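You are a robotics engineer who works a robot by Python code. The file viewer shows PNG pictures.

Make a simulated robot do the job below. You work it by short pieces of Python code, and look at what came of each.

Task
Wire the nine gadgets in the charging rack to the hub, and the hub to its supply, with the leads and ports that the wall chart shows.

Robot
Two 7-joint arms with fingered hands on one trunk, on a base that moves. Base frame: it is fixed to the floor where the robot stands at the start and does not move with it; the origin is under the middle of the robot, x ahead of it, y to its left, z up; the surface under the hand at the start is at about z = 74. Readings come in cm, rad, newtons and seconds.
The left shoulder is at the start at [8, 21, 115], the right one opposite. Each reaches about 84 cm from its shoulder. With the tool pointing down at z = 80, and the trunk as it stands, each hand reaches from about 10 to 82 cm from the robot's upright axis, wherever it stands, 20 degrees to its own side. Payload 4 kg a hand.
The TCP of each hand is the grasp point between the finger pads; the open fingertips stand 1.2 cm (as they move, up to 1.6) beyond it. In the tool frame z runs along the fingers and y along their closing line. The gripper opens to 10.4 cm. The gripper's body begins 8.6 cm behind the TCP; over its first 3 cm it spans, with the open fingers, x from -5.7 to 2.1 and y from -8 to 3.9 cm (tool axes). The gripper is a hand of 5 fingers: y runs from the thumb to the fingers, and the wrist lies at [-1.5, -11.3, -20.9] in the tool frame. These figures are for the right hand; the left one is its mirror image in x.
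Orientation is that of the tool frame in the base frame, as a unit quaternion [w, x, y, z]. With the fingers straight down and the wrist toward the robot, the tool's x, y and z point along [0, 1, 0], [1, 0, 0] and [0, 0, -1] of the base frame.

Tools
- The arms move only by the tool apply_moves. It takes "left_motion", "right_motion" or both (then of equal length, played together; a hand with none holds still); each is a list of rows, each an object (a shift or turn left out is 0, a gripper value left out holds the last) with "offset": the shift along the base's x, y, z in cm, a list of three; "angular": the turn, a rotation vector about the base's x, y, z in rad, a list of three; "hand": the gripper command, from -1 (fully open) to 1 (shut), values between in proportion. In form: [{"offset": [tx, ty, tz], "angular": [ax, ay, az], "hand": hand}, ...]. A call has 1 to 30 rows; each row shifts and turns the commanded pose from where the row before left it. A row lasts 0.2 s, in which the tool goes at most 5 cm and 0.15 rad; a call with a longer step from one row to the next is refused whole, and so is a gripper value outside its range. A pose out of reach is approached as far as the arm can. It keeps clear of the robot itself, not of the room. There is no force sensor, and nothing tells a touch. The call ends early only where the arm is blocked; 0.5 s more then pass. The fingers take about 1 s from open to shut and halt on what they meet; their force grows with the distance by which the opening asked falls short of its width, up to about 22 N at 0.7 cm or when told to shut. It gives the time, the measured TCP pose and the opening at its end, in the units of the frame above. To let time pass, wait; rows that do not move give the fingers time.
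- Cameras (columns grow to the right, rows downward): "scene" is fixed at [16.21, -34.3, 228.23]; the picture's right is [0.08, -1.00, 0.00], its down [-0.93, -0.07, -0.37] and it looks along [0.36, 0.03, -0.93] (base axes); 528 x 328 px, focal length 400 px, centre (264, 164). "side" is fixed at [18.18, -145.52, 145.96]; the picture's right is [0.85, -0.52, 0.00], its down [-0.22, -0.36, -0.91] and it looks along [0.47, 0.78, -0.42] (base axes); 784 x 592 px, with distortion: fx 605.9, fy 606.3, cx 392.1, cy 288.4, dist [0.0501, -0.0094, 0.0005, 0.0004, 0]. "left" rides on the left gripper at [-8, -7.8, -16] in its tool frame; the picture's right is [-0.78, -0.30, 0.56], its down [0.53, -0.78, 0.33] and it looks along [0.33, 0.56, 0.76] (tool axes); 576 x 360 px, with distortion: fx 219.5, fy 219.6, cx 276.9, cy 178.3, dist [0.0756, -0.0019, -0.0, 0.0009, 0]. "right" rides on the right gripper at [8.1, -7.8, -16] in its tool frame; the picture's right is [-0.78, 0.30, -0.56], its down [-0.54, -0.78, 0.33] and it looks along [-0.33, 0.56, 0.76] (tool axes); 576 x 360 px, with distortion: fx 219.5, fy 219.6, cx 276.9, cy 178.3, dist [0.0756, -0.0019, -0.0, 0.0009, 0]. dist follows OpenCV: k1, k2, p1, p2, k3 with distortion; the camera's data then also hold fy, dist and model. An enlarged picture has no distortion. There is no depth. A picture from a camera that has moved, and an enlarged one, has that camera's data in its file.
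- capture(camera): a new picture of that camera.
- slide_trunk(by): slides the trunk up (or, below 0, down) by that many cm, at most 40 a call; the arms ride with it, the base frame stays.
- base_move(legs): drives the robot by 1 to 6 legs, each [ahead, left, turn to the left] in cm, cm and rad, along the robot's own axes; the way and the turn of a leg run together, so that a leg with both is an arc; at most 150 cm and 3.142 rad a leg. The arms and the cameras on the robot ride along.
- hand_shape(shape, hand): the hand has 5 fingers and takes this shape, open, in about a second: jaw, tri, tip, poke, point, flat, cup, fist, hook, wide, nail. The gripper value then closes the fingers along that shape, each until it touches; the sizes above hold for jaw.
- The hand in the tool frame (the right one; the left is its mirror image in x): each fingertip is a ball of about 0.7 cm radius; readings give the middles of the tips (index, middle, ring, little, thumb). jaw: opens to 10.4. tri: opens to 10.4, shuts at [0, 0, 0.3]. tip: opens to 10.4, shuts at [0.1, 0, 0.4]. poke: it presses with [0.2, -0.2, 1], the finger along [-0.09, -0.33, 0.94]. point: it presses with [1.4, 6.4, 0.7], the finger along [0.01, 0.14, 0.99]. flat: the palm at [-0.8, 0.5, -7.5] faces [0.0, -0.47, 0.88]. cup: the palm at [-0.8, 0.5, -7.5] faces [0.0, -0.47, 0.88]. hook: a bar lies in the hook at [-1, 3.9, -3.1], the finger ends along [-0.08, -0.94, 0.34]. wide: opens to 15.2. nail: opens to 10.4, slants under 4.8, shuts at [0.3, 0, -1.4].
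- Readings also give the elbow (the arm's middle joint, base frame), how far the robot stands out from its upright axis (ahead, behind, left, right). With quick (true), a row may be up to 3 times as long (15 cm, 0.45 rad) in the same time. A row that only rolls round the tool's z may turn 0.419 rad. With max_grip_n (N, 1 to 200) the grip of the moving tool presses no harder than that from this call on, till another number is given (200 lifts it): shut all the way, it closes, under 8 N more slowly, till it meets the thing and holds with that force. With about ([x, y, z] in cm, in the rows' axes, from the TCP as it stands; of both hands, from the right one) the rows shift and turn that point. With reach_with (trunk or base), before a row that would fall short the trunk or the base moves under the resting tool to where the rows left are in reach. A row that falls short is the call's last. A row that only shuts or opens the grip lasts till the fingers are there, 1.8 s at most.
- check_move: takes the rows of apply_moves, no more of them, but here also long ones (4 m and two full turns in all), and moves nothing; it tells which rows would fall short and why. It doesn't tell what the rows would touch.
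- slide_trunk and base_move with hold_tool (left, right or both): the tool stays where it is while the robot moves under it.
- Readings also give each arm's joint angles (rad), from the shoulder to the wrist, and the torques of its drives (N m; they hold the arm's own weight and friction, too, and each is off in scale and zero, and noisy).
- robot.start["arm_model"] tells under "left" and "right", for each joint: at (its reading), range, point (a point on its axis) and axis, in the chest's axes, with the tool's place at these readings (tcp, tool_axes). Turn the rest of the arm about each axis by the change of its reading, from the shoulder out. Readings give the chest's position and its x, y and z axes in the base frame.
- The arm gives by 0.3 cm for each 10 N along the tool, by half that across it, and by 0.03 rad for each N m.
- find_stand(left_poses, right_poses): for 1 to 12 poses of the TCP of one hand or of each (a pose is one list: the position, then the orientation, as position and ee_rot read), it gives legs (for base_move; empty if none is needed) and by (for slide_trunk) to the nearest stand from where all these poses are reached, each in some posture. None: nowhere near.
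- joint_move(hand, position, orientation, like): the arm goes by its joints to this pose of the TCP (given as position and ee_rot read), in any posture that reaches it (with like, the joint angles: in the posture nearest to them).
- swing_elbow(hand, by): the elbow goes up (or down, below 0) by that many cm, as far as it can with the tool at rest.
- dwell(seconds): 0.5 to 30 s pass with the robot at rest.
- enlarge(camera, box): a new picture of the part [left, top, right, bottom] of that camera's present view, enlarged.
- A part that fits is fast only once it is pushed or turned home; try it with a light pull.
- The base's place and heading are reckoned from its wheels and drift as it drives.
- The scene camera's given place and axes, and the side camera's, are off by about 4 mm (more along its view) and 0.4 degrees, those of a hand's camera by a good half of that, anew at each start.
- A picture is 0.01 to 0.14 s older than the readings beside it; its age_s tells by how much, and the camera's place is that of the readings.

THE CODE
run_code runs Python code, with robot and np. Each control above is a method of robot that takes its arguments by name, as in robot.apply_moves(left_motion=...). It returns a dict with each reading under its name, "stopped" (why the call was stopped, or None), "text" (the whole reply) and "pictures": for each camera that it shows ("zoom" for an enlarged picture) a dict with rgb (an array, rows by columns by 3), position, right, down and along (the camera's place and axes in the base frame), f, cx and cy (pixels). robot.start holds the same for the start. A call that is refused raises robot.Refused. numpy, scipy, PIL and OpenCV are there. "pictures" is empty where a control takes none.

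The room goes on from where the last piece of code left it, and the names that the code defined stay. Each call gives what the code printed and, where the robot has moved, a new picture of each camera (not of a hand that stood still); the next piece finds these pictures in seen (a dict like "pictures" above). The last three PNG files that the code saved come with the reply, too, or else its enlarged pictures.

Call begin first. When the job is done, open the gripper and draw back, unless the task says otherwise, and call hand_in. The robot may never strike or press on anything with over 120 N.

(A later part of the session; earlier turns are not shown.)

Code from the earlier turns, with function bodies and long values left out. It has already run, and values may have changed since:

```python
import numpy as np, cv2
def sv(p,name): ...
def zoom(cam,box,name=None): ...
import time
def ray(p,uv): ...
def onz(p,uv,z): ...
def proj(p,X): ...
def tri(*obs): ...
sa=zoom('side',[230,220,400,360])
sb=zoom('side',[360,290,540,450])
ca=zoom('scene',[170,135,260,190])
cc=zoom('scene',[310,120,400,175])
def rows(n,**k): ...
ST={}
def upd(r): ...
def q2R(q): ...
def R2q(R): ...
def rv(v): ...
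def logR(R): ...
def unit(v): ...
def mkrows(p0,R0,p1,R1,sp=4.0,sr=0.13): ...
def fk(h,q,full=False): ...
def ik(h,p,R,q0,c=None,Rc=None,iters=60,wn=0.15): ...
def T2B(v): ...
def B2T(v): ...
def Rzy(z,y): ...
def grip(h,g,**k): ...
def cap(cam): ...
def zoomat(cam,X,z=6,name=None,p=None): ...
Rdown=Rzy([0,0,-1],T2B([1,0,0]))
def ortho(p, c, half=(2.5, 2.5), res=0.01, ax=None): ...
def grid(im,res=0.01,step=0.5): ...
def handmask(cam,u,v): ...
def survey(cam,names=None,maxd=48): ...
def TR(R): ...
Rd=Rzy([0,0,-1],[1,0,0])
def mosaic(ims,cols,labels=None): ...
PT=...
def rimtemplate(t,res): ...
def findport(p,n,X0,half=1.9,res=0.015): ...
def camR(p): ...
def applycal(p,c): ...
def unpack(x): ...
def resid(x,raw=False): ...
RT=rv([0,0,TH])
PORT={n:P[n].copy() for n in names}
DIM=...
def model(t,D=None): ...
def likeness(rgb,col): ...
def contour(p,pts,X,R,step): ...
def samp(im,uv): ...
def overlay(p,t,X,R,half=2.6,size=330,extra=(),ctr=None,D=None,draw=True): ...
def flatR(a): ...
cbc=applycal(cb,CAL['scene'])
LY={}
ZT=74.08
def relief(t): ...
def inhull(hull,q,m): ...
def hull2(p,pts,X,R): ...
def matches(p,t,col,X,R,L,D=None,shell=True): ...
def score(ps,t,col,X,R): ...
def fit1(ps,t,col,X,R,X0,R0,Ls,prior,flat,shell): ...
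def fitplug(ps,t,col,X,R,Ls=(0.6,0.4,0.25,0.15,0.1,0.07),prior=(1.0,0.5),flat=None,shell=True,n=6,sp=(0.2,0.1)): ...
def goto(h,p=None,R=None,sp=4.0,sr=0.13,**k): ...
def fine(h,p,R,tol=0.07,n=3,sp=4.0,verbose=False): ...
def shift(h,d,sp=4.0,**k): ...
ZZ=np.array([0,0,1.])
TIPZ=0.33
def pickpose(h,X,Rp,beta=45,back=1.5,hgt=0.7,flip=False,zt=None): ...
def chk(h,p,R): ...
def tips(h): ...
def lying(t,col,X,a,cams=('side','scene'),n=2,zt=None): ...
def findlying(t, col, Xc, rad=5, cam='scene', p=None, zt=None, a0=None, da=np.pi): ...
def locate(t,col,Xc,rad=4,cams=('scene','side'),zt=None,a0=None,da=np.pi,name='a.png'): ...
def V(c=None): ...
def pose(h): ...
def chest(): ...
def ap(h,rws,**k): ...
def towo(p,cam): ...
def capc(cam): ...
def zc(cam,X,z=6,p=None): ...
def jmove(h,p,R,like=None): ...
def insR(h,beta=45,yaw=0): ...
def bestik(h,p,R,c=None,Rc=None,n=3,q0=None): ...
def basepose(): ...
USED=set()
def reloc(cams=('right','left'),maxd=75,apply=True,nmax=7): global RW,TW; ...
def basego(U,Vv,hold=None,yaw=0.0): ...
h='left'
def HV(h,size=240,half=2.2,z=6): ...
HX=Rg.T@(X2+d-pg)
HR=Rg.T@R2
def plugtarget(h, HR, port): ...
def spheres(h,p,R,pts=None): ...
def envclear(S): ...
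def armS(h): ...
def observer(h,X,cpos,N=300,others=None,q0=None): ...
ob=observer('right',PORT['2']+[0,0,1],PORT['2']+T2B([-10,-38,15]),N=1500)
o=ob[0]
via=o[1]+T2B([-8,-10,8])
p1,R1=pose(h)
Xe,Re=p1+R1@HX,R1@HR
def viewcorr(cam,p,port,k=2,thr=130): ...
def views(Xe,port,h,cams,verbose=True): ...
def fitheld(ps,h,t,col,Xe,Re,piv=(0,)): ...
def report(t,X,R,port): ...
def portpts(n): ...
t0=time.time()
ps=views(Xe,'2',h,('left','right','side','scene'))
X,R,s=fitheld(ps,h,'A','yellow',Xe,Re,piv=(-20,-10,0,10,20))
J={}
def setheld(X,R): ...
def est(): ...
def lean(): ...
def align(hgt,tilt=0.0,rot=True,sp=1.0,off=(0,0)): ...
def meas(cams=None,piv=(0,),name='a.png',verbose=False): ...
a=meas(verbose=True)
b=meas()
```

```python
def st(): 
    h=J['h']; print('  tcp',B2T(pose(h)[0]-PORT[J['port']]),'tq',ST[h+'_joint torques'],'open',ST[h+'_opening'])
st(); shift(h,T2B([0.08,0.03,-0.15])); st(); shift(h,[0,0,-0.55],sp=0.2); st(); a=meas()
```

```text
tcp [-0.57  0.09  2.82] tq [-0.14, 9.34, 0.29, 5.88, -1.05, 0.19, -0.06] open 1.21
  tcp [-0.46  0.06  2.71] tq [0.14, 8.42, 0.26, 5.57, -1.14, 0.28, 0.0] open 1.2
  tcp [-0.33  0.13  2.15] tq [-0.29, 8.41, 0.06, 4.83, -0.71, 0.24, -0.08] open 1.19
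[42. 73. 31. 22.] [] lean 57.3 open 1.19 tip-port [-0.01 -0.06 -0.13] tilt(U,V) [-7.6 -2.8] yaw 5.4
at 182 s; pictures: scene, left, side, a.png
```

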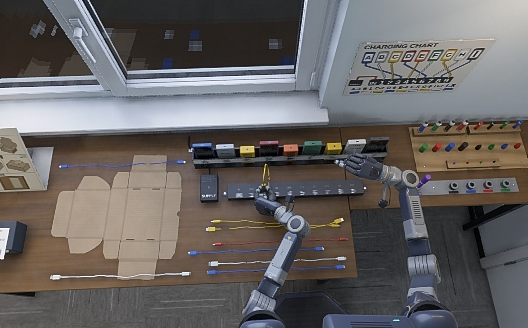

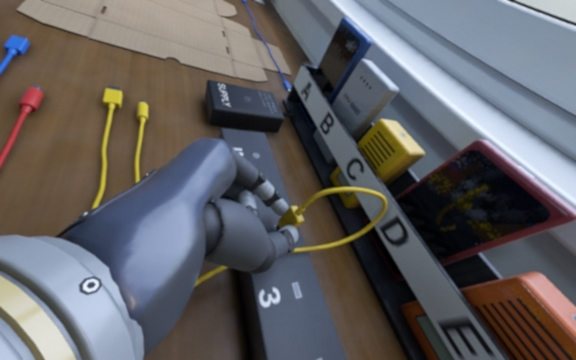

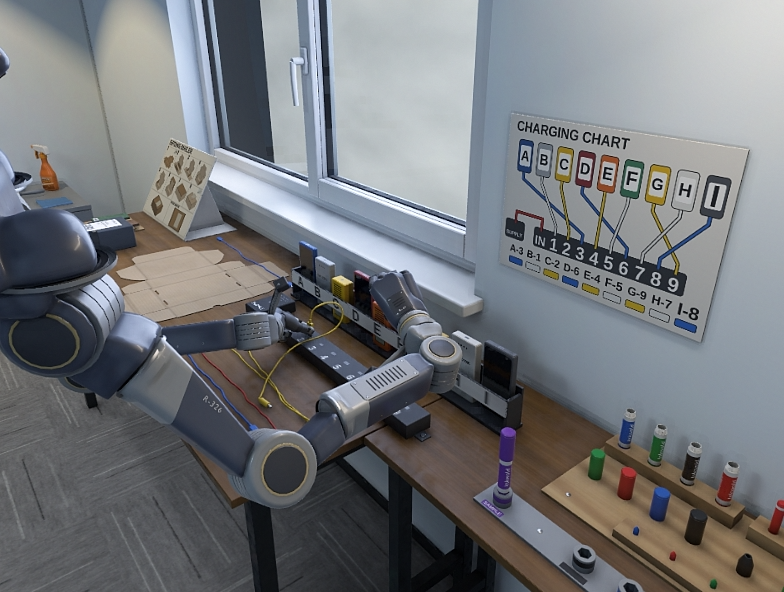

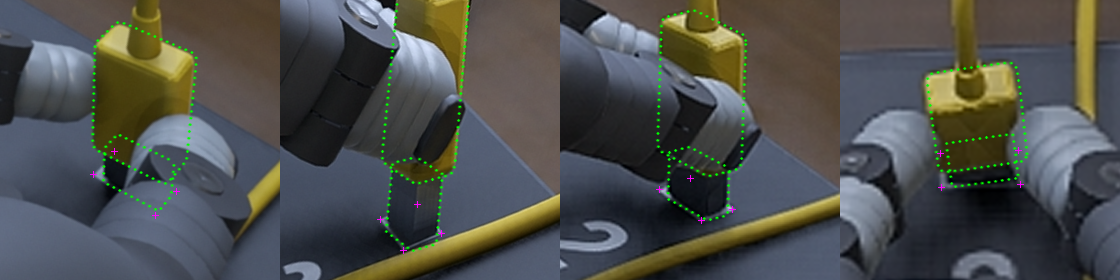

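```python
shift(h,T2B([-0.25,-0.08,0])); st(); shift(h,[0,0,-0.25]); st(); a=meas()
```

```text
tcp [-0.73  0.09  2.08] tq [-0.17, 9.11, 0.16, 5.52, -1.09, 0.18, -0.02] open 1.04
  tcp [-0.57  0.05  1.84] tq [-0.06, 8.79, 0.22, 6.0, -1.05, 0.16, -0.05] open 0.0
[ 0. 12.  5.  4.] [] lean 57.2 open 0.0 tip-port [-0.17 -0.24 -0.4 ] tilt(U,V) [-3.4  1.7] yaw 3.2
at 184 s; pictures: scene, left, side, a.png
```

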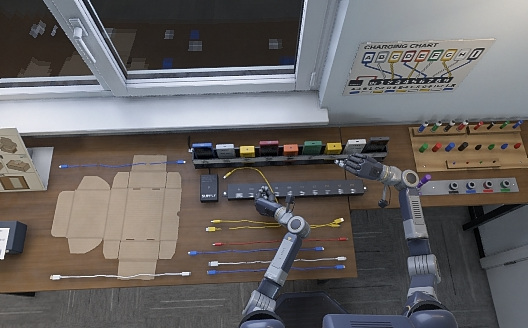

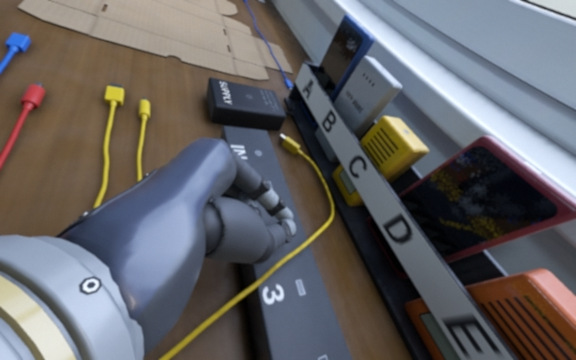

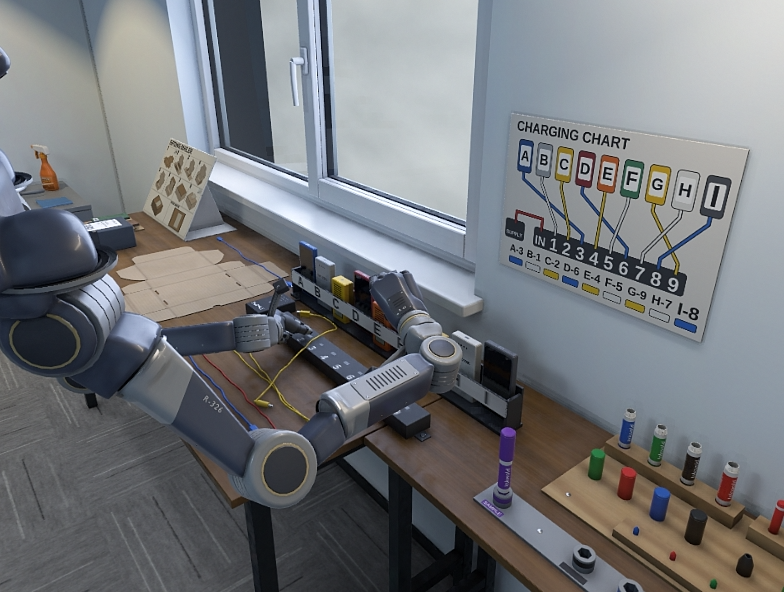

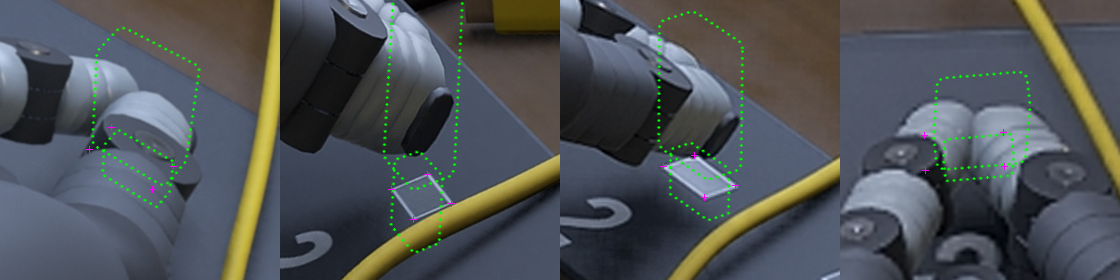

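```python
shift('left',T2B([-6,3,10]),sp=2); grip('left',0.45)
goto('left',T2B([45,-15,95]),Rdown)
pz=towo(zoom('side',[120,190,270,300]),'side'); Rt=q2R([-0.001,0.707,0.707,0.001]); Pt=np.array([38.39,-40.08,102.3])
def backx(uv,x):
    o,d=ray(pz,uv); o=Rt.T@(o-Pt); d=Rt.T@d; return o+d*(x-o[0])/d[0]
off=np.array([0.04,-1.42,0.28])-backx((297,467),0.04)
for n,uv,x in[('itip',(367,452),0.1),('tIP',(268,421),-0.85),('tMCP',(208,335),0),('tbase',(208,240),0),('iDIP',(390,413),-0.7),('l tip',(305,322),-3.6),('lDIP',(328,368),-4.5),('lPIP',(393,372),-4.8),('lMCP',(400,255),-4.4),('rPIP',(420,375),-3.4),('mPIP',(435,367),-1.8),('tri iPIP',(455,358),0),('palm',(225,205),-4.5),
 ('nail ttip',(285,418),0.1),('nail tIP',(224,425),-0.85),('nail tMCP',(172,335),0),('nail itip',(362,410),0.2),('nail iDIP',(412,392),-0.6),('nail iPIP',(450,325),-0.5)]:
    print(n,backx(uv,x)+off)
sbc=towo(sb,'side'); ccc=towo(cc,'scene')
print('sill corner bottom',B2T(tri((sbc,(445,100)),(ccc,(106,28)))[0]),'top',B2T(tri((sbc,(443,64)),(ccc,(108,8)))[0]))
print('wall',B2T(onz(ccc,(200,42),ZT)))
cac=towo(ca,'scene'); sac=towo(sa,'side')
print('rack top front left',B2T(tri((sac,(290,207)),(cac,(131,149)))[0]),'base front left',B2T(tri((sac,(288,310)),(cac,(147,194)))[0]),'back left top',B2T(onz(cac,(126,83),82)))
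print('hub corners',[B2T(onz(cbc,uv,77.35)) for uv in[(137,112),(137,139),(413,101)]],'supply',[B2T(onz(cbc,uv,77.35)) for uv in[(81,93),(115,143)]])
sv(ortho(zc('scene',T2B([55,-38,74]),2.4),T2B([55,-42,74.5]),(36,28),0.08),'a.png')
```

```text
itip [0.1  0.96 0.29]
tIP [-0.85 -2.27 -1.93]
tMCP [-0.   -3.54 -4.99]
tbase [-0.   -3.04 -8.22]
iDIP [-0.7   1.74 -1.28]
l tip [-3.6  -1.13 -6.15]
lDIP [-4.5  -0.82 -4.79]
lPIP [-4.8   1.13 -4.34]
lMCP [-4.4   1.98 -8.1 ]
rPIP [-3.4  2.3 -3.5]
mPIP [-1.8   3.19 -3.04]
tri iPIP [-0.    4.33 -2.51]
palm [ -4.5   -3.13 -10.78]
nail ttip [ 0.1  -1.54 -1.54]
nail tIP [-0.85 -3.67 -2.1 ]
nail tMCP [-0.   -4.65 -5.22]
nail itip [ 0.2   1.02 -1.23]
nail iDIP [-0.6   2.59 -1.83]
nail iPIP [-0.5   4.2  -3.93]
sill corner bottom [ 84.35 -64.91  85.56] top [ 84.5  -64.64  87.84]
wall [ 88.83 -74.    74.08]
rack top front left [ 72.59 -10.58  81.95] base front left [ 72.02 -10.51  74.84] back left top [ 77.5  -10.14  82.  ]
hub corners [array([ 63.39, -24.21,  77.35]), array([ 57.94, -24.17,  77.35]), array([ 63.48, -77.88,  77.35])] supply [array([ 67.76, -13.32,  77.35]), array([ 57.32, -19.98,  77.35])]
at 190 s; pictures: scene, left, side, a.png
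```

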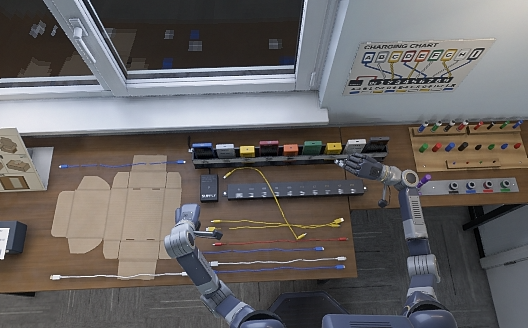

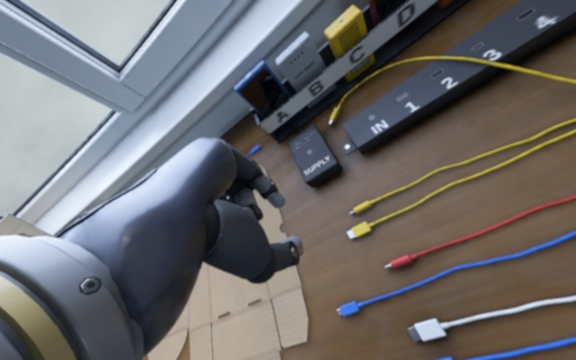

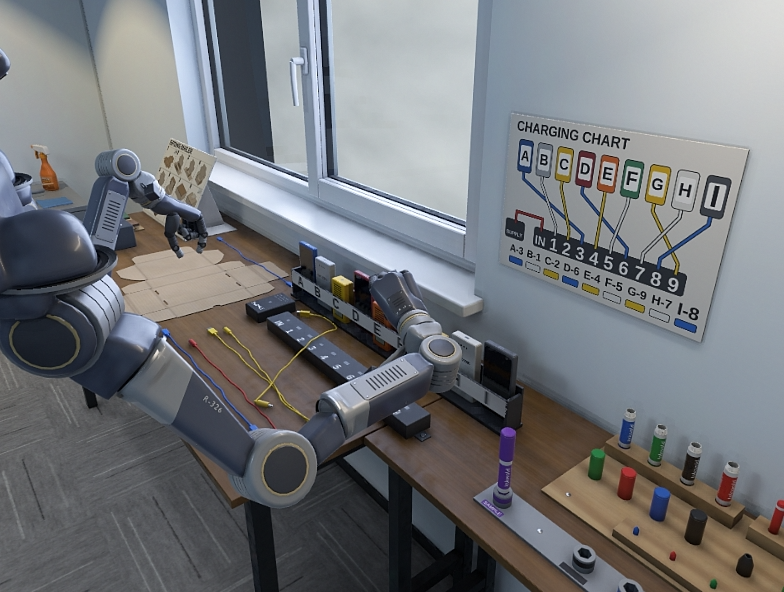

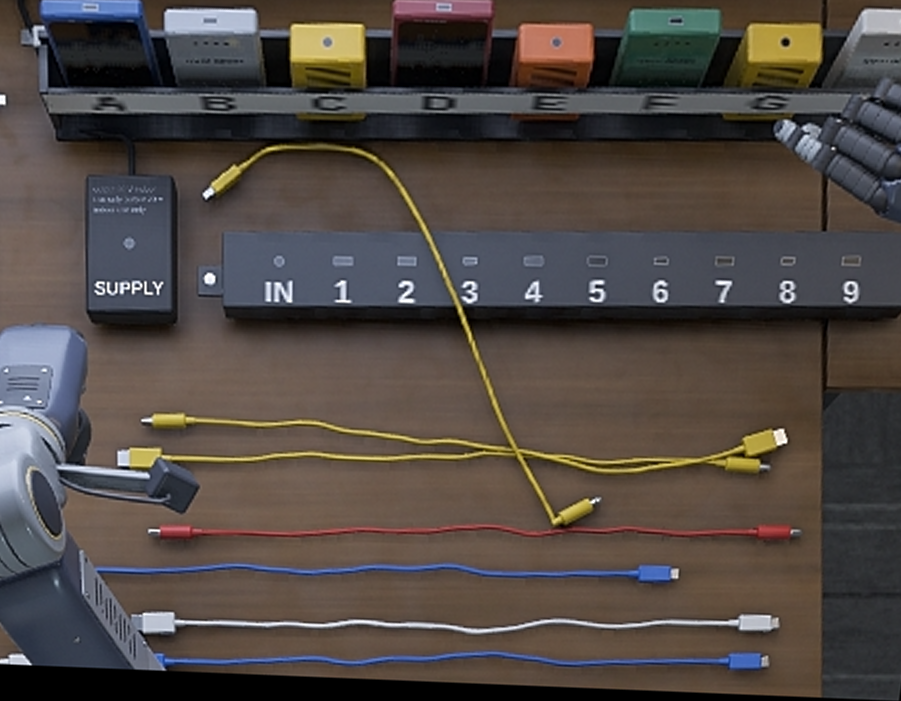

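```python
def park(h,U=42,dv=26,z=102):
    u,v,a=basepose(); goto(h,T2B([U,v+(dv if h=='left' else -dv),z]),Rdown)
goto('right',pose('right')[0]+T2B([-10,-8,8])); park('right'); print(ST['right_joint angles'],ST['right_elbow'])
park('left',dv=30)
basego(6,-25); reloc()
goto('left',T2B([74,4,97]),TR(rv([0,-0.25,0])@Rd))
q=zc('left',T2B([79.5,-10,75]),2.5); sv(q,'a.png')
```

```text
[1.211, 1.278, -0.993, 2.178, 1.143, -1.742, 0.703] [29.05, -101.97, 104.99]
base [  6.74 -24.62   0.01] None
reloc [-0.27  0.34] 0.29 [('rSUP', 0.11), ('rIN', 0.02), ('r2', 0.04), ('r3', 0.07), ('r5', 0.14), ('rC', 0.16), ('rE', 0.21), ('lSUP', 0.05), ('lIN', 0.12), ('lA', 0.12)]
at 202 s; pictures: scene, right, left, side, a.png
```

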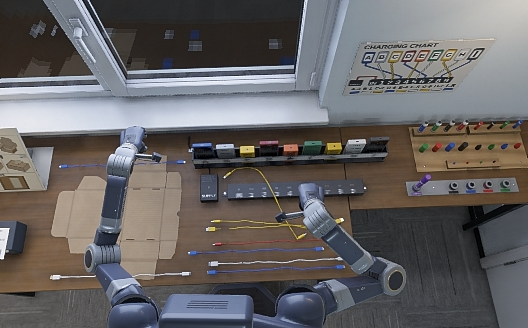

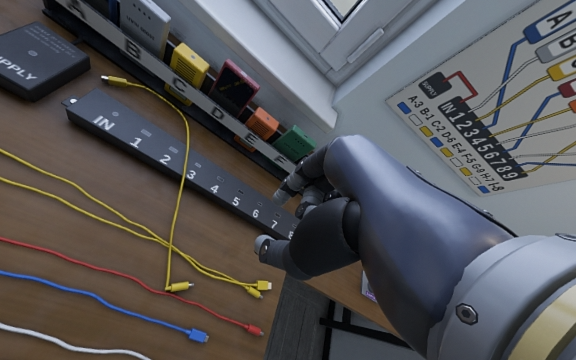

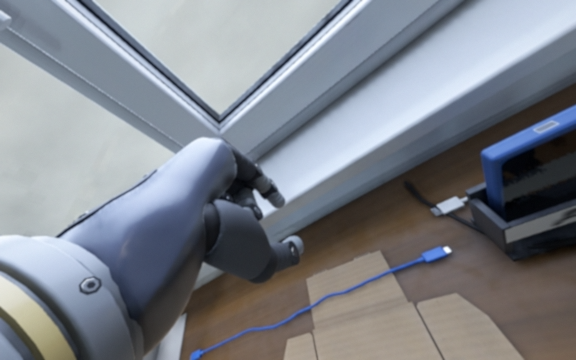

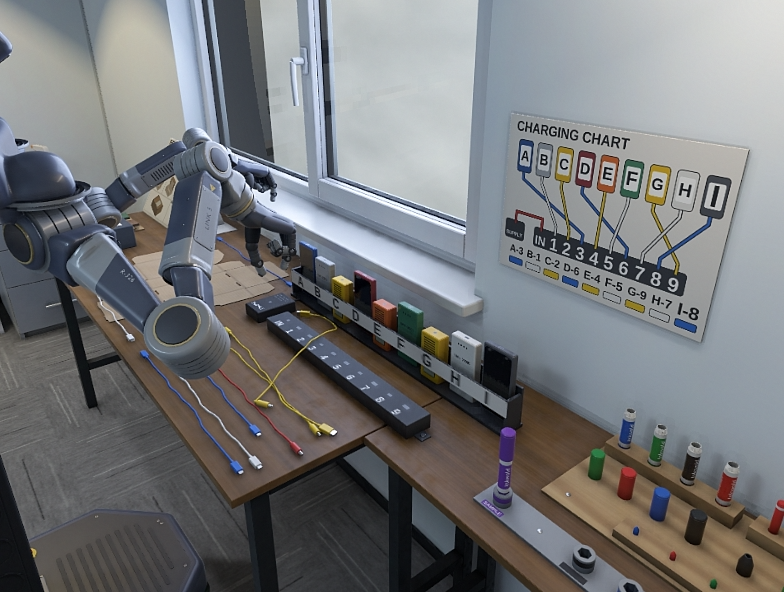

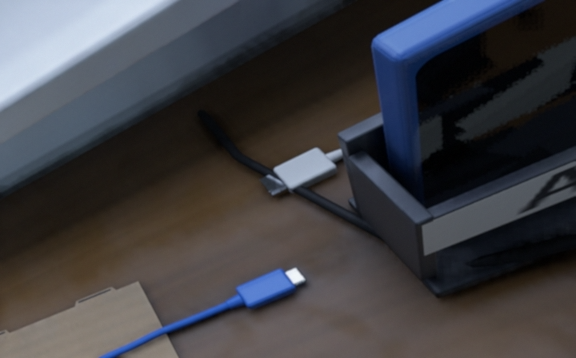

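```python
X=onz(q,(283,183),74.6); print(B2T(X))
X2,R2,ps=lying('A','white',X,T2B([0,1,0]),cams=('left',),n=4); LY['w3L']=(X2,R2)
print('back top corner',B2T(tri((q,(338,134)),(cac,(124,84)))[0]),'end wall back',B2T(onz(q,(348,153),81.95)),'front',B2T(onz(q,(419,224),81.95)), 'A corner',B2T(onz(q,(377,38),89.8)))
def handcaps(shape,g):
    if shape=='tip':
        th=[((0,-g,0.3),.72),((0,-g-.85,-1.9),.95),((0,-g-2.1,-5),1.15),((0,-3,-8.5),1.5)]
        ix=[((.1,g,.35),.72),((.1,g+.75,-1.3),.92),((.1,g+2.6,-3),.95),((.3,3.5,-7.5),1.1)]
    else:
        th=[((0.1,-g,-1.45),.75),((0,-g-2.2,-2.1),.95),((0,-g-3.1,-5.2),1.15),((0,-3,-8.5),1.5)]
        ix=[((.25,g,-1.35),.75),((.2,g+1.6,-1.85),.92),((.2,g+3.0,-3.9),.95),((.3,3.5,-7.5),1.1)]
    ch=[th,ix,[((-.95,-.4,-4.7),.75),((-1,.9,-3.3),.9),((-1,3.2,-3.05),.95),((-1.2,3.5,-7.8),1.1)],[((-2.5,-.7,-5.5),.75),((-2.6,.1,-4),.9),((-2.6,2.3,-3.5),.95),((-2.8,3,-8),1.1)],
        [((-3.6,-.75,-6.2),.75),((-3.8,-.7,-4.8),.9),((-4,1.3,-4.3),.95),((-4.4,2,-8.1),1.1)],
        [((.6,3,-8),1.6),((0,-3,-11.5),2.4)],[((-1.6,3,-8.5),1.6),((-1.5,-3,-12),2.6)],[((-4,1.6,-8.5),1.6),((-3.3,-3,-11.5),2.4)],
        [((-1.5,-5.8,-13.5),4.0),((-1.5,-11.3,-20.9),5.0)],[((2,-8,-16.5),.8),((8.1,-8.2,-16.5),.8)],[((8.2,-8,-16.4),2.2),((8.5,-8.6,-17.2),2.2)]]
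    out=[]
    for c in ch:
        for (a,ra),(b,rb) in zip(c[:-1],c[1:]):
            n=int(np.ceil(np.linalg.norm(np.array(a)-b)/(0.6*min(ra,rb))))
            out+=[np.r_[np.array(a)*(1-f)+np.array(b)*f,ra*(1-f)+rb*f] for f in np.linspace(0,1,n+1)]
    return np.array(out)
def handS(h,p,R,shape='tip',g=1.4):
    S=handcaps(shape,g).copy()
    if h=='left': S[:,0]*=-1
    return p+S[:,:3]@R.T,S[:,3]
BOX={'rack':([72,-89,74],[78,-10.1,82.5]),'sill':([84.3,-66,85.3],[120,120,88]),'wall':([88.7,-200,0],[120,200,86]),'wall2':([88.7,-200,0],[120,-62,200]),'hub':([57.9,-78,74],[63.5,-24.1,77.35]),'sup':([57.2,-20,74],[67.8,-13.3,77.35]),'table':([27,-72.5,70],[90,100,74.08]),'table2':([51,-200,70],[90,-72.5,74.08]),'marker':([55,-101,74],[64,-92,88])}
for n in 'ABCDEFGHI':
    c=B2T(PORT[n]); w,t_={'A':(3.6,.55),'D':(3.6,.55),'I':(3.6,.55),'B':(3.3,.8),'F':(3.3,.8),'H':(3.3,.8)}.get(n,(2.7,1.3)); BOX[n]=([c[0]-t_,c[1]-w,75],[c[0]+t_,c[1]+w,c[2]])
def boxclear(S,skip=()):
    c=S[0]@RT; out={}
    for n,(lo,hi) in BOX.items():
        if n in skip: continue
        d=np.linalg.norm(np.maximum(np.maximum(np.array(lo)-c,c-np.array(hi)),0),axis=1)-S[1]; out[n]=round(float(d.min()),2)
    return {k:v for k,v in sorted(out.items(),key=lambda x:x[1])[:4]}
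NAILC=np.array([0.2,0,-1.4])
def nailpose(h,X,Rp,back=0.8,beta=0,hgt=0.78,flip=False,zt=None,roll=0):
    # little-finger side toward the plug's tip; beta>0 leans the hand over the tip
    a=unit([Rp[0,2],Rp[1,2],0]); b=np.radians(beta); z=-np.sin(b)*a-np.cos(b)*ZZ
    y=np.cross(a,ZZ)*(1 if h=='left' else -1)*(-1 if flip else 1); R=Rzy(z,y)
    c=X-back*a; c[2]=(ZT if zt is None else zt)+hgt
    return c-R@(NAILC*[1 if h=='right' else -1,1,1]),R
for beta in(0,10,15,20):
    pg,Rg=nailpose('left',X2,R2,back=0.5,beta=beta); print(beta,boxclear(handS('left',pg,Rg,'nail',1.9)),bestik('left',pg,Rg,n=1)[0])
sv(overlay(ps[0],'A',X2,R2,half=4,size=400),'a.png')
```

```text
[79.93 -8.97 74.6 ]
lying [80.1  -9.01 74.48] [0. 1. 0.] [70.]
back top corner [ 76.17 -10.48  84.57] end wall back [ 76.42 -10.83  81.95] front [ 72.61 -10.78  81.95] A corner [ 75.94 -12.27  89.8 ]
0 {'rack': -0.71, 'table': -0.02, 'A': 0.14, 'sill': 1.77} 0.2101874481950565
10 {'rack': -0.05, 'table': -0.01, 'A': 0.78, 'sill': 2.1} 0.19977377711130875
15 {'rack': -0.04, 'table': -0.01, 'A': 0.96, 'sill': 2.33} 0.1652193420366461
20 {'rack': -0.03, 'table': 0.0, 'A': 1.11, 'sill': 2.48} 0.10338649288230875
at 202 s; pictures: a.png
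```

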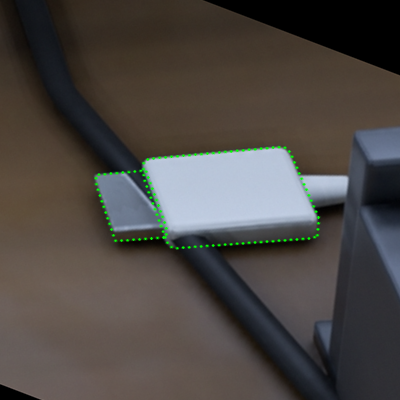

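```python
BOX['rack']=([72,-89,74],[77.3,-10.45,82]); BOX['rackback']=([76,-89,74],[77.3,-10.45,84.7])
h='left'
upd(robot.slide_trunk(by=-5))
goto(h,T2B([70,2,90]),Rdown)
upd(robot.hand_shape(shape='nail',hand='left')); grip(h,0.45); print(ST['left_opening'],ST['left_fingertips'])
Rp=rv([0,0,-0.10])@LY['w3L'][1]
pg,Rg=nailpose(h,LY['w3L'][0],Rp,back=0.55,beta=12)
print(boxclear(handS(h,pg,Rg,'nail',2.1)),chk(h,pg,Rg))
goto(h,pg+T2B([-4,7,6]),Rg); goto(h,pg+T2B([0,5,1.6]),Rg,sp=2); fine(h,pg+T2B([0,1,1.2]),Rg,n=1,sp=1.5); print(ST['left_joint angles'],ST['left_elbow'])
q=zc(h,pg,2.5); sv(overlay(q,'A',*LY['w3L'],half=6,size=600,extra=tips(h)),'a.png')
```

```text
2.81 [[-0.17, 2.08, -1.36], [0.85, -0.39, -4.64], [2.52, -0.67, -5.47], [3.57, -0.73, -6.1], [-0.18, -2.18, -1.51]]
{'table': -0.01, 'rack': 0.54, 'rackback': 0.54, 'A': 1.29} every row is in reach
[0.182, 1.134, -0.756, 0.459, 0.895, -0.833, -0.014] [38.86, 6.98, 95.89]
at 213 s; pictures: scene, right, left, side, a.png
```

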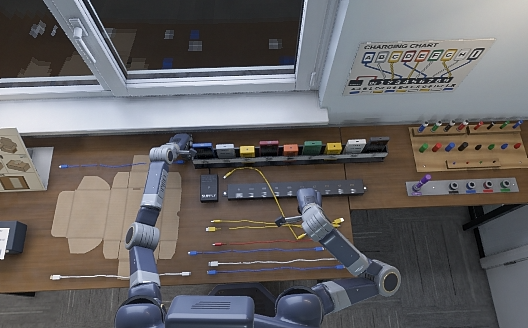

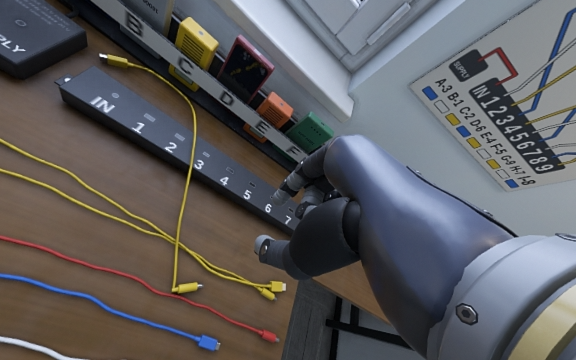

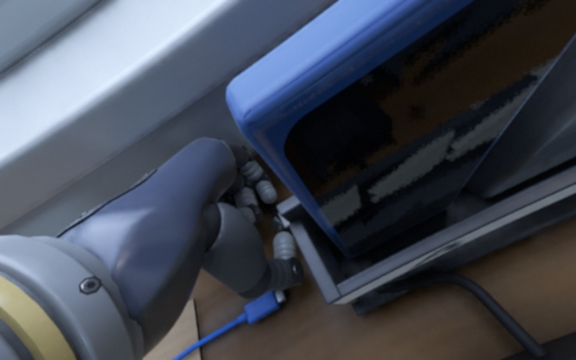

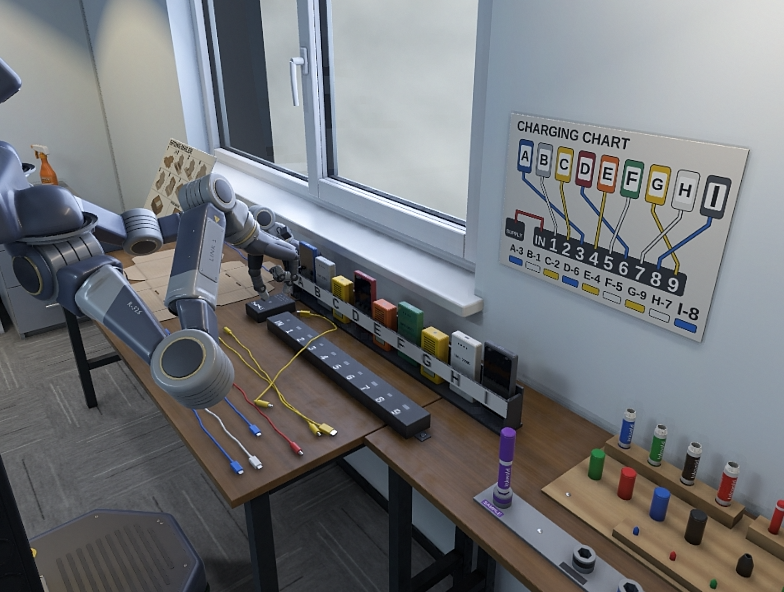

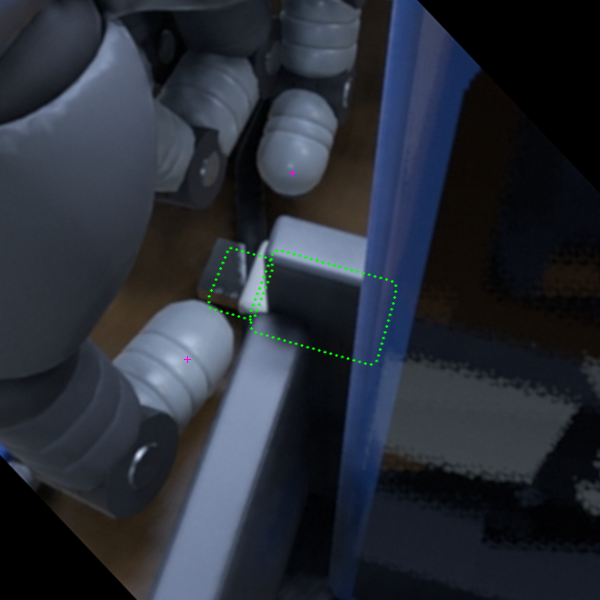

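```python
cpos=capc('left')['position']; print(B2T(cpos),B2T(PORT['A']))
ims=[overlay(zc(c,cpos,5),'A',cpos,np.eye(3),half=9,size=450,draw=False,ctr=cpos-[0,0,2],extra=[cpos]) for c in('side','scene','right')]
sv(np.hstack(ims),'a.png')
```

```text
[ 72.04 -12.38  91.99] [ 75.36 -15.51  89.8 ]
at 213 s; pictures: a.png
```

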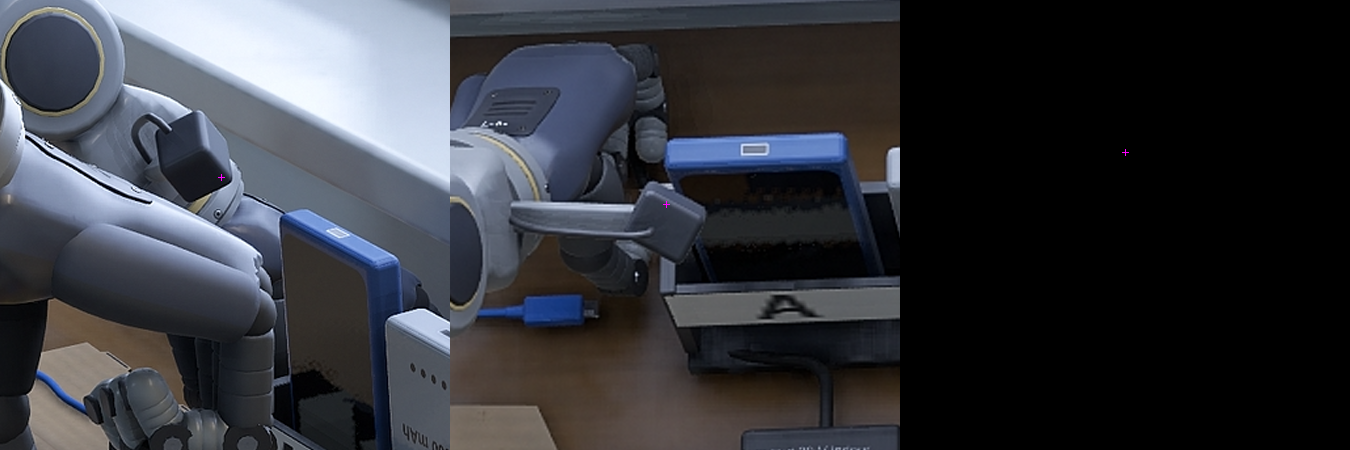

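```python
def touchdown(h,pg,Rg,press=0.35,verbose=True):
    fine(h,pg+[0,0,0.5],Rg,n=1,sp=0.8); p0=pose(h)[0]; e=pg-p0
    shift(h,[e[0],e[1],e[2]-press],sp=0.45)
    if verbose: print('down',B2T(pose(h)[0]-pg),[round(float(x[2]-ZT),2) for x in tips(h)],ST[h+'_joint torques'])
touchdown(h,pg+T2B([0.1,0.1,0]),Rg)
grip(h,1.0,max_grip_n=5); upd(robot.dwell(seconds=0.5)); print(ST[h+'_opening'],ST[h+'_fingertips'])
shift(h,[0,0,1.2],sp=0.6); shift(h,T2B([0,7,0.8]),sp=1.5); print(ST[h+'_opening'],ST[h+'_fingertips'])
def HV(h,size=300,half=2.6,z=5): 
    p1,R1=pose(h); c=p1+R1@(NAILC*[1 if h=='right' else -1,1,1] if ST[h+'_shape']=='nail' else [0,0,0.4]); return overlay(zc(h,c,z),'A',p1,R1,half=half,size=size,draw=False,ctr=c)
sv(HV(h,450),'a.png')
```

```text
down [-0.04  0.04  0.  ] [0.77, 0.89] [-0.31, 14.57, 0.93, 3.59, 0.04, 0.76, -0.1]
1.21 [[-0.23, 1.22, -1.45], [0.81, -0.37, -4.88], [2.48, -0.66, -5.72], [3.62, -0.77, -6.34], [-0.28, -1.54, -1.47]]
1.14 [[-0.45, 1.23, -1.31], [0.93, -0.21, -5.31], [2.48, -0.64, -6.15], [3.66, -0.66, -6.74], [-0.28, -1.54, -1.47]]
at 219 s; pictures: scene, left, side, a.png
```

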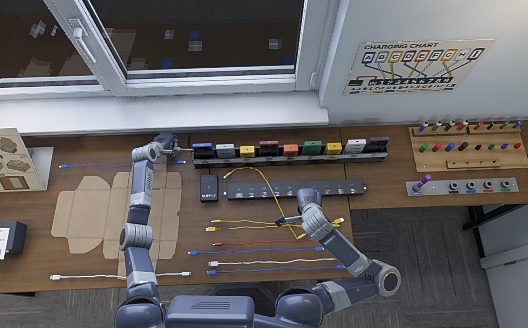

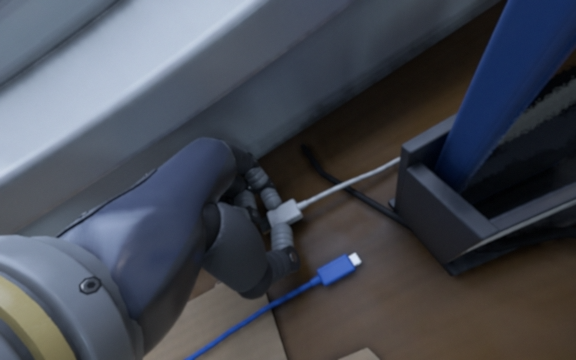

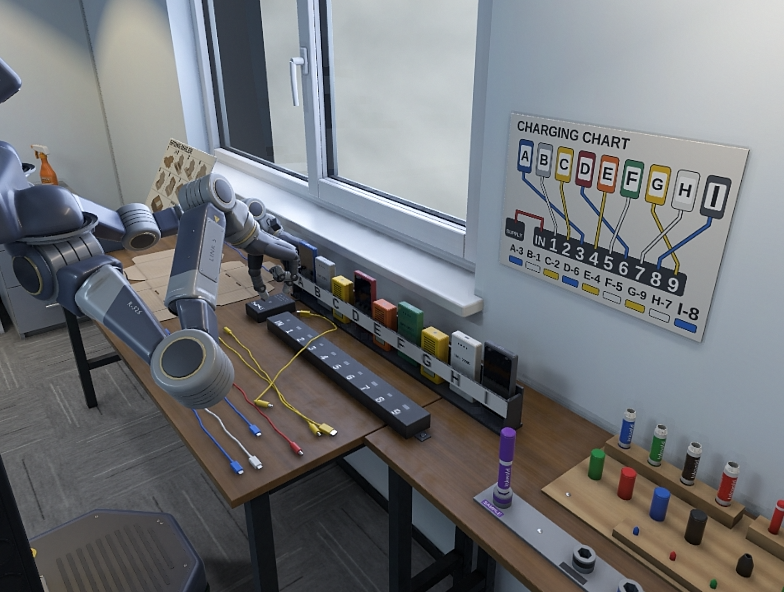

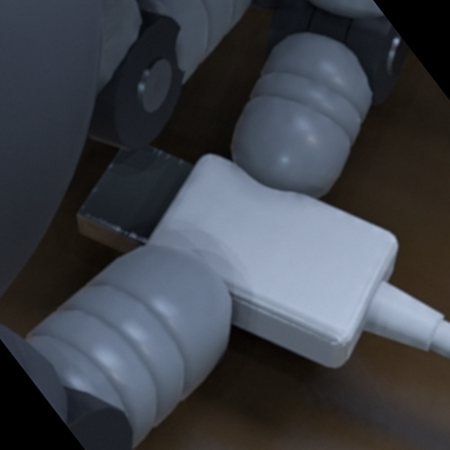

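```python
R1=pose(h)[1]
for p in([78,6,78],[75,17,88],[70,26,100]):
    goto(h,T2B(p),R1,sp=2); print(ST[h+'_opening'],B2T(pose(h)[0]))
```

```text
1.14 [77.77  6.11 78.  ]
1.14 [75.28 16.89 87.92]
1.14 [69.97 26.08 99.82]
at 225 s; pictures: scene, left, side
```

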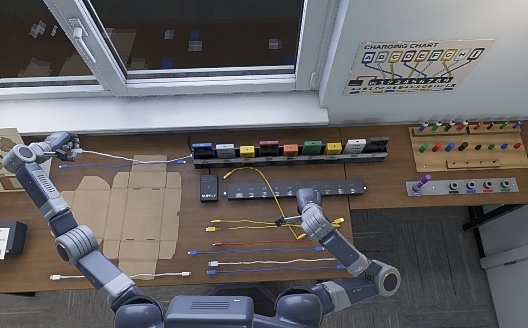

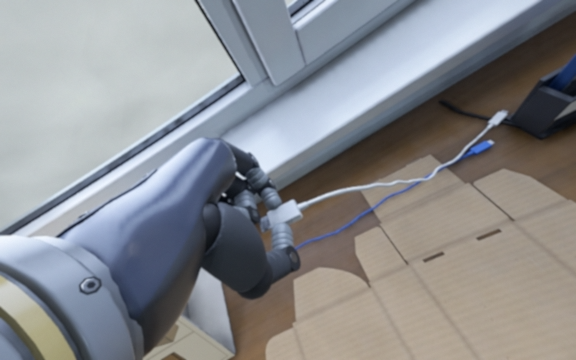

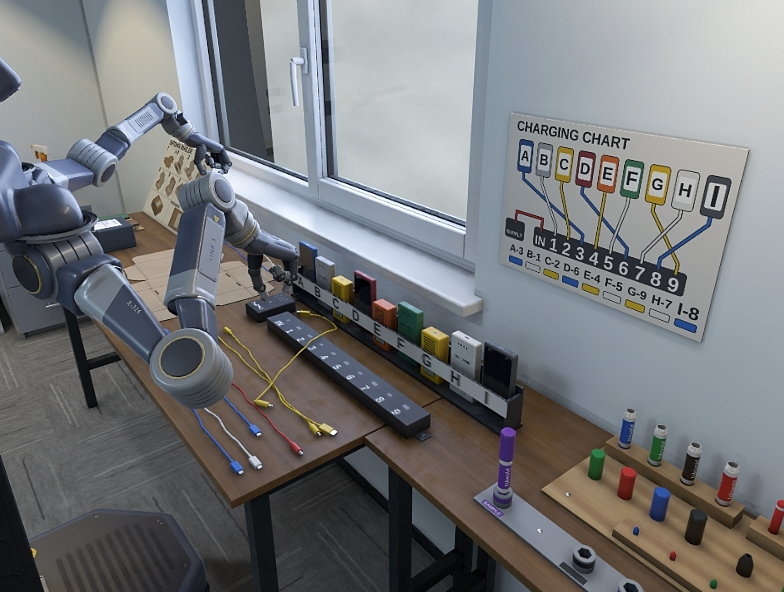

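```python
LAM=np.radians(22)
def other(h): return 'left' if h=='right' else 'right'
def takerR(T,a,n,lam=None):
    lam=LAM if lam is None else lam
    y=-n; m=1 if T=='right' else -1; side=np.cross(y,a)*m   # index side when lam=0
    return Rzy(np.cos(lam)*a+np.sin(lam)*side,y)
def giverR(G,a,n): return Rzy(-n,np.cross(a,n)*(1 if G=='left' else -1))
def assembly(G,el,az,roll):
    m=1 if G=='left' else -1
    a=np.array([np.sin(az)*np.cos(el),m*np.cos(az)*np.cos(el),-np.sin(el)])
    n0=unit(ZZ-a*a[2]); f=unit(np.cross(a,n0))*m   # f points away from the robot
    return a,np.cos(roll)*n0-np.sin(roll)*f
def gap(S1,S2): return float((np.linalg.norm(S1[0][:,None]-S2[0][None],axis=2)-S1[1][:,None]-S2[1][None]).min())
def hoposes(G,X,a,n,bg=0.6,bt=1.75):
    T=other(G); RG=giverR(G,a,n); RTk=takerR(T,a,n)
    return X-bg*a+0.3*n-RG@(NAILC*[1 if G=='right' else -1,1,1]),RG,X-bt*a-RTk@[0,0,TIPZ],RTk
a,n=assembly('left',0,0,0); pG,RG,pT,RTk=hoposes('left',np.zeros(3),a,n)
for g in(1.05,1.5,1.9): print('gap',g,gap(handS('left',pG,RG,'nail',1.3),handS('right',pT,RTk,'tip',g)))
res=[]; c=np.array([0,0,115.])
for el in(0,25,45,65):
  for az in(-20,0,25):
    for roll in(30,55,80):
      a,n=assembly('left',*np.radians([el,az,roll])); pG,RG,pT,RTk=hoposes('left',np.array([46,0,95.]),a,n)
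      g=bestik('left',pG,RG,c,np.eye(3),n=1); t=bestik('right',pT,RTk,c,np.eye(3),n=1)
      res.append((round(min(g[0],t[0]),2),el,az,roll,round(g[0],2),round(t[0],2),round(g[2][3][2]),round(t[2][3][2]),round(float(np.degrees(np.linalg.norm(logR(RG@Rd.T))))),round(float(np.degrees(np.linalg.norm(logR(RTk@takerR('right',-ZZ,np.array([-1.,0,0])).T)))))))
for r_ in sorted(res,reverse=True)[:16]: print(r_)
```

```text
gap 1.05 0.4356005480393441
gap 1.5 0.6639665997123407
gap 1.9 0.916675402061635
(0.64, 25, 0, 80, 0.78, 0.64, 85, 85, 83, 66)
(0.64, 0, 0, 80, 0.64, 0.9, 85, 85, 80, 90)
(0.64, 0, 0, 55, 0.64, 0.67, 85, 86, 55, 95)
(0.6, 0, 25, 80, 0.82, 0.6, 87, 90, 83, 95)
(0.55, 0, 0, 30, 0.55, 0.55, 86, 85, 30, 104)
(0.51, 45, 0, 80, 0.57, 0.51, 85, 85, 90, 46)
(0.51, 0, 25, 55, 0.51, 0.52, 86, 90, 60, 104)
(0.5, 65, -20, 55, 0.5, 0.55, 85, 95, 92, 29)
(0.5, 45, -20, 55, 0.5, 0.62, 85, 89, 78, 47)
(0.5, 25, -20, 30, 0.5, 0.53, 86, 89, 46, 75)
(0.49, 25, -20, 55, 0.49, 0.7, 85, 86, 67, 67)
(0.49, 0, -20, 80, 0.49, 0.79, 86, 85, 82, 90)
(0.49, 0, -20, 55, 0.49, 0.76, 86, 85, 58, 91)
(0.48, 25, 0, 55, 0.64, 0.48, 85, 85, 60, 73)
(0.44, 45, -20, 30, 0.55, 0.44, 85, 94, 61, 60)
(0.44, 25, 25, 80, 0.6, 0.44, 90, 88, 81, 73)
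at 225 s; pictures: none, as the robot has not moved
```

```python
LAM=np.radians(25)
res=[]; c=np.array([0,0,118.])
for el in(-15,0,20,40):
  for az in(-20,0,20,40):
    for roll in(-15,0,15):
      a,n=assembly('left',*np.radians([el,az,roll])); pG,RG,pT,RTk=hoposes('left',np.array([46,0,92.]),a,n)
      g=bestik('left',pG,RG,c,np.eye(3),n=1); t=bestik('right',pT,RTk,c,np.eye(3),n=1)
      res.append((round(min(g[0],t[0]),2),el,az,roll,round(g[0],2),round(t[0],2),g[2][3].round().tolist(),t[2][3].round().tolist(),t[1].round(1).tolist()))
for r_ in sorted(res,reverse=True)[:14]: print(r_)
Ri=takerR('right',-ZZ,np.array([-1.,0,0])); print(Ri)
for U,z in((56,79),(70,91.5)):
    print([round(bestik('right',[U,dv,z],Ri,c,np.eye(3),n=1)[0],2) for dv in(25,15,5,-5,-15,-25,-35,-45,-55)])
print(bestik('right',[56,-10,79],Ri,c,np.eye(3),n=1)[1])
```

```text
(0.57, -15, 20, 15, 0.57, 0.61, [16.0, 21.0, 89.0], [-3.0, -13.0, 91.0], [0.7, -0.4, -0.7, 2.0, 0.9, -0.9, 1.8])
(0.53, 20, 0, 15, 0.56, 0.53, [12.0, 21.0, 88.0], [10.0, -23.0, 88.0], [0.4, 0.2, -0.6, 2.0, 0.5, -1.5, 2.2])
(0.48, 20, -20, 15, 0.5, 0.48, [14.0, 19.0, 89.0], [16.0, -28.0, 90.0], [0.6, 0.4, -0.8, 1.8, 0.9, -1.5, 1.9])
(0.48, 0, 20, 15, 0.58, 0.48, [14.0, 22.0, 89.0], [-2.0, -13.0, 91.0], [0.8, -0.4, -0.9, 2.1, 0.4, -1.0, 2.1])
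(0.48, 0, 0, 15, 0.48, 0.64, [16.0, 19.0, 89.0], [6.0, -21.0, 88.0], [0.5, -0.0, -0.6, 1.9, 0.8, -1.3, 1.9])
(0.41, -15, 40, 15, 0.57, 0.41, [14.0, 23.0, 89.0], [-8.0, -6.0, 97.0], [0.8, -0.7, -0.9, 2.0, 0.6, -0.4, 1.8])
(0.38, 20, 20, 15, 0.58, 0.38, [12.0, 22.0, 88.0], [8.0, -22.0, 88.0], [0.2, 0.1, -0.7, 2.1, 0.0, -1.4, 2.6])
(0.38, -15, 40, 0, 0.38, 0.41, [21.0, 22.0, 91.0], [-6.0, -5.0, 97.0], [0.9, -0.7, -0.9, 2.1, 0.4, -0.7, 2.1])
(0.37, -15, 0, 15, 0.37, 0.78, [17.0, 17.0, 90.0], [4.0, -20.0, 88.0], [0.6, -0.1, -0.5, 1.8, 1.2, -1.2, 1.7])
(0.36, 40, 40, -15, 0.36, 0.38, [27.0, 27.0, 96.0], [8.0, 8.0, 109.0], [-1.5, 1.3, 1.4, 1.8, -1.3, -1.6, 2.5])
(0.36, 20, -20, 0, 0.36, 0.36, [16.0, 18.0, 89.0], [20.0, -30.0, 92.0], [0.6, 0.6, -0.9, 1.8, 1.0, -1.7, 2.2])
(0.35, 40, -20, 15, 0.56, 0.35, [8.0, 22.0, 88.0], [20.0, -29.0, 92.0], [0.5, 0.6, -0.9, 1.9, 0.6, -1.7, 2.0])
(0.34, 0, 40, 0, 0.4, 0.34, [22.0, 23.0, 92.0], [-4.0, -2.0, 98.0], [1.1, -0.8, -1.2, 2.1, -0.1, -1.0, 2.3])
(0.33, 0, 20, 0, 0.33, 0.44, [20.0, 20.0, 91.0], [4.0, -20.0, 88.0], [0.5, -0.1, -0.7, 2.1, 0.4, -1.2, 2.6])
[[ 0.    1.    0.  ]
 [ 0.91 -0.    0.42]
 [ 0.42  0.   -0.91]]
[0.63, 1.04, 1.09, 1.06, 1.01, 0.93, 0.86, 0.7, -8.3]
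[-28.1, 0.41, 0.75, 0.89, 0.9, 0.78, 0.47, -12.89, -44.32]
[ 0.68  0.5  -1.01  1.45  0.57 -0.97  0.44]
at 225 s; pictures: none, as the robot has not moved
```

```python
upd(robot.slide_trunk(by=12))
a,n=assembly('left',*np.radians([0,0,55])); Rh=RT@giverR('left',a,n)
print(chk(h,T2B([62,10,120]),Rh))
goto(h,T2B([63,12,121]),Rh,sp=1.5,sr=0.08); print(ST[h+'_opening'])
goto(h,T2B([55,0,128]),Rh,sp=1.0); upd(robot.dwell(seconds=4)); print(ST[h+'_opening'],B2T(pose(h)[0]))
```

```text
every row is in reach
1.15
1.15 [ 55.15  -0.35 127.87]
at 240 s; pictures: scene, right, left, side
```

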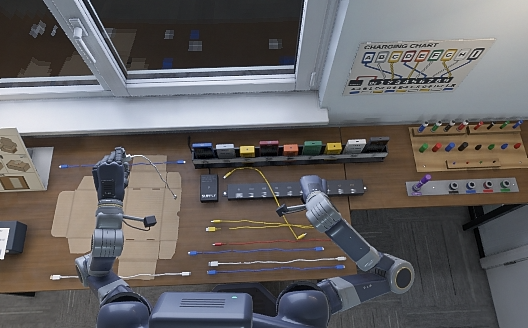

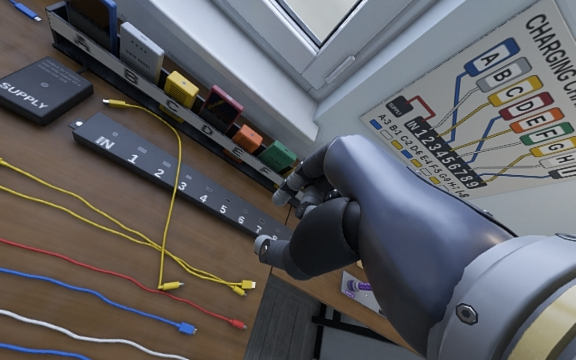

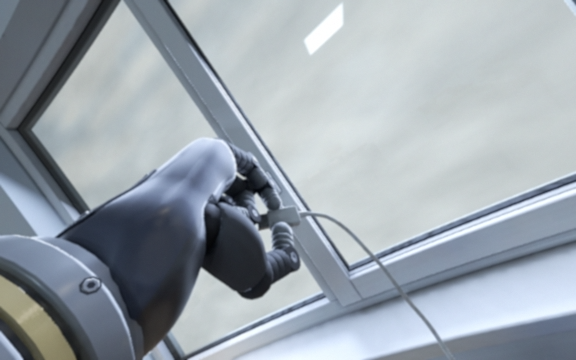

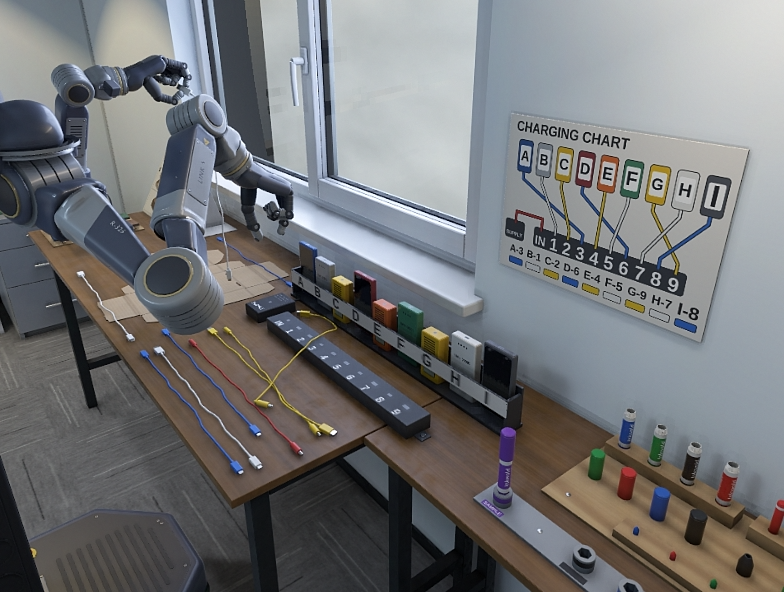

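```python
E,e=tri((capc('scene'),(175,197)),(capc('side'),(228,278))); print(B2T(E),e)
d=T2B([53.5,-8.5,0])-E; d[2]=0; shift(h,d,sp=1); upd(robot.dwell(seconds=2))
shift(h,[0,0,-(E[2]-ZT)-0.5],sp=1.2)
def hoframe(G,el=10,az=0,roll=18):
    a,n=assembly(G,*np.radians([el,az,roll])); return RT@a,RT@n
a,n=hoframe('left'); XH=T2B([52,-25,93]); pG,RG,pT,RTk=hoposes('left',XH,a,n)
goto('right',T2B([46,-58,102]),Rdown)
p0=pose(h)[0]; goto(h,p0*0.6+pG*0.4+T2B([0,-3,3]),None,sp=1.5); goto(h,pG,RG,sp=1.5,sr=0.08)
upd(robot.slide_trunk(by=-3,hold_tool='both'))
print(ST[h+'_opening'],ST['left_elbow'],ST['left_joint angles'])
print(chk('right',pT-10*RTk[:,2],RTk))
```

```text
[57.53 -4.23 81.33] [0.31 0.31]
goto err left [  1.83 -11.06  -9.56] [-0. -0. -0.] ["left hand out of reach, approached as far as the arm can: row 1 (row 1: the arm would meet the robot's body; short by 1.1 cm and 0.0 rad)"]
goto err left [  3.38 -19.5  -30.02] [-0.23  0.59 -0.06] ["left hand out of reach, approached as far as the arm can: row 2 (row 2: the arm would meet the robot's body; short by 0.9 cm and 0.017 rad)"]
1.06 [30.35, 15.87, 101.19] [0.665, 0.991, -0.682, 2.485, 0.22, -1.642, 0.597]
every row is in reach
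at 253 s; pictures: scene, right, left, side
```

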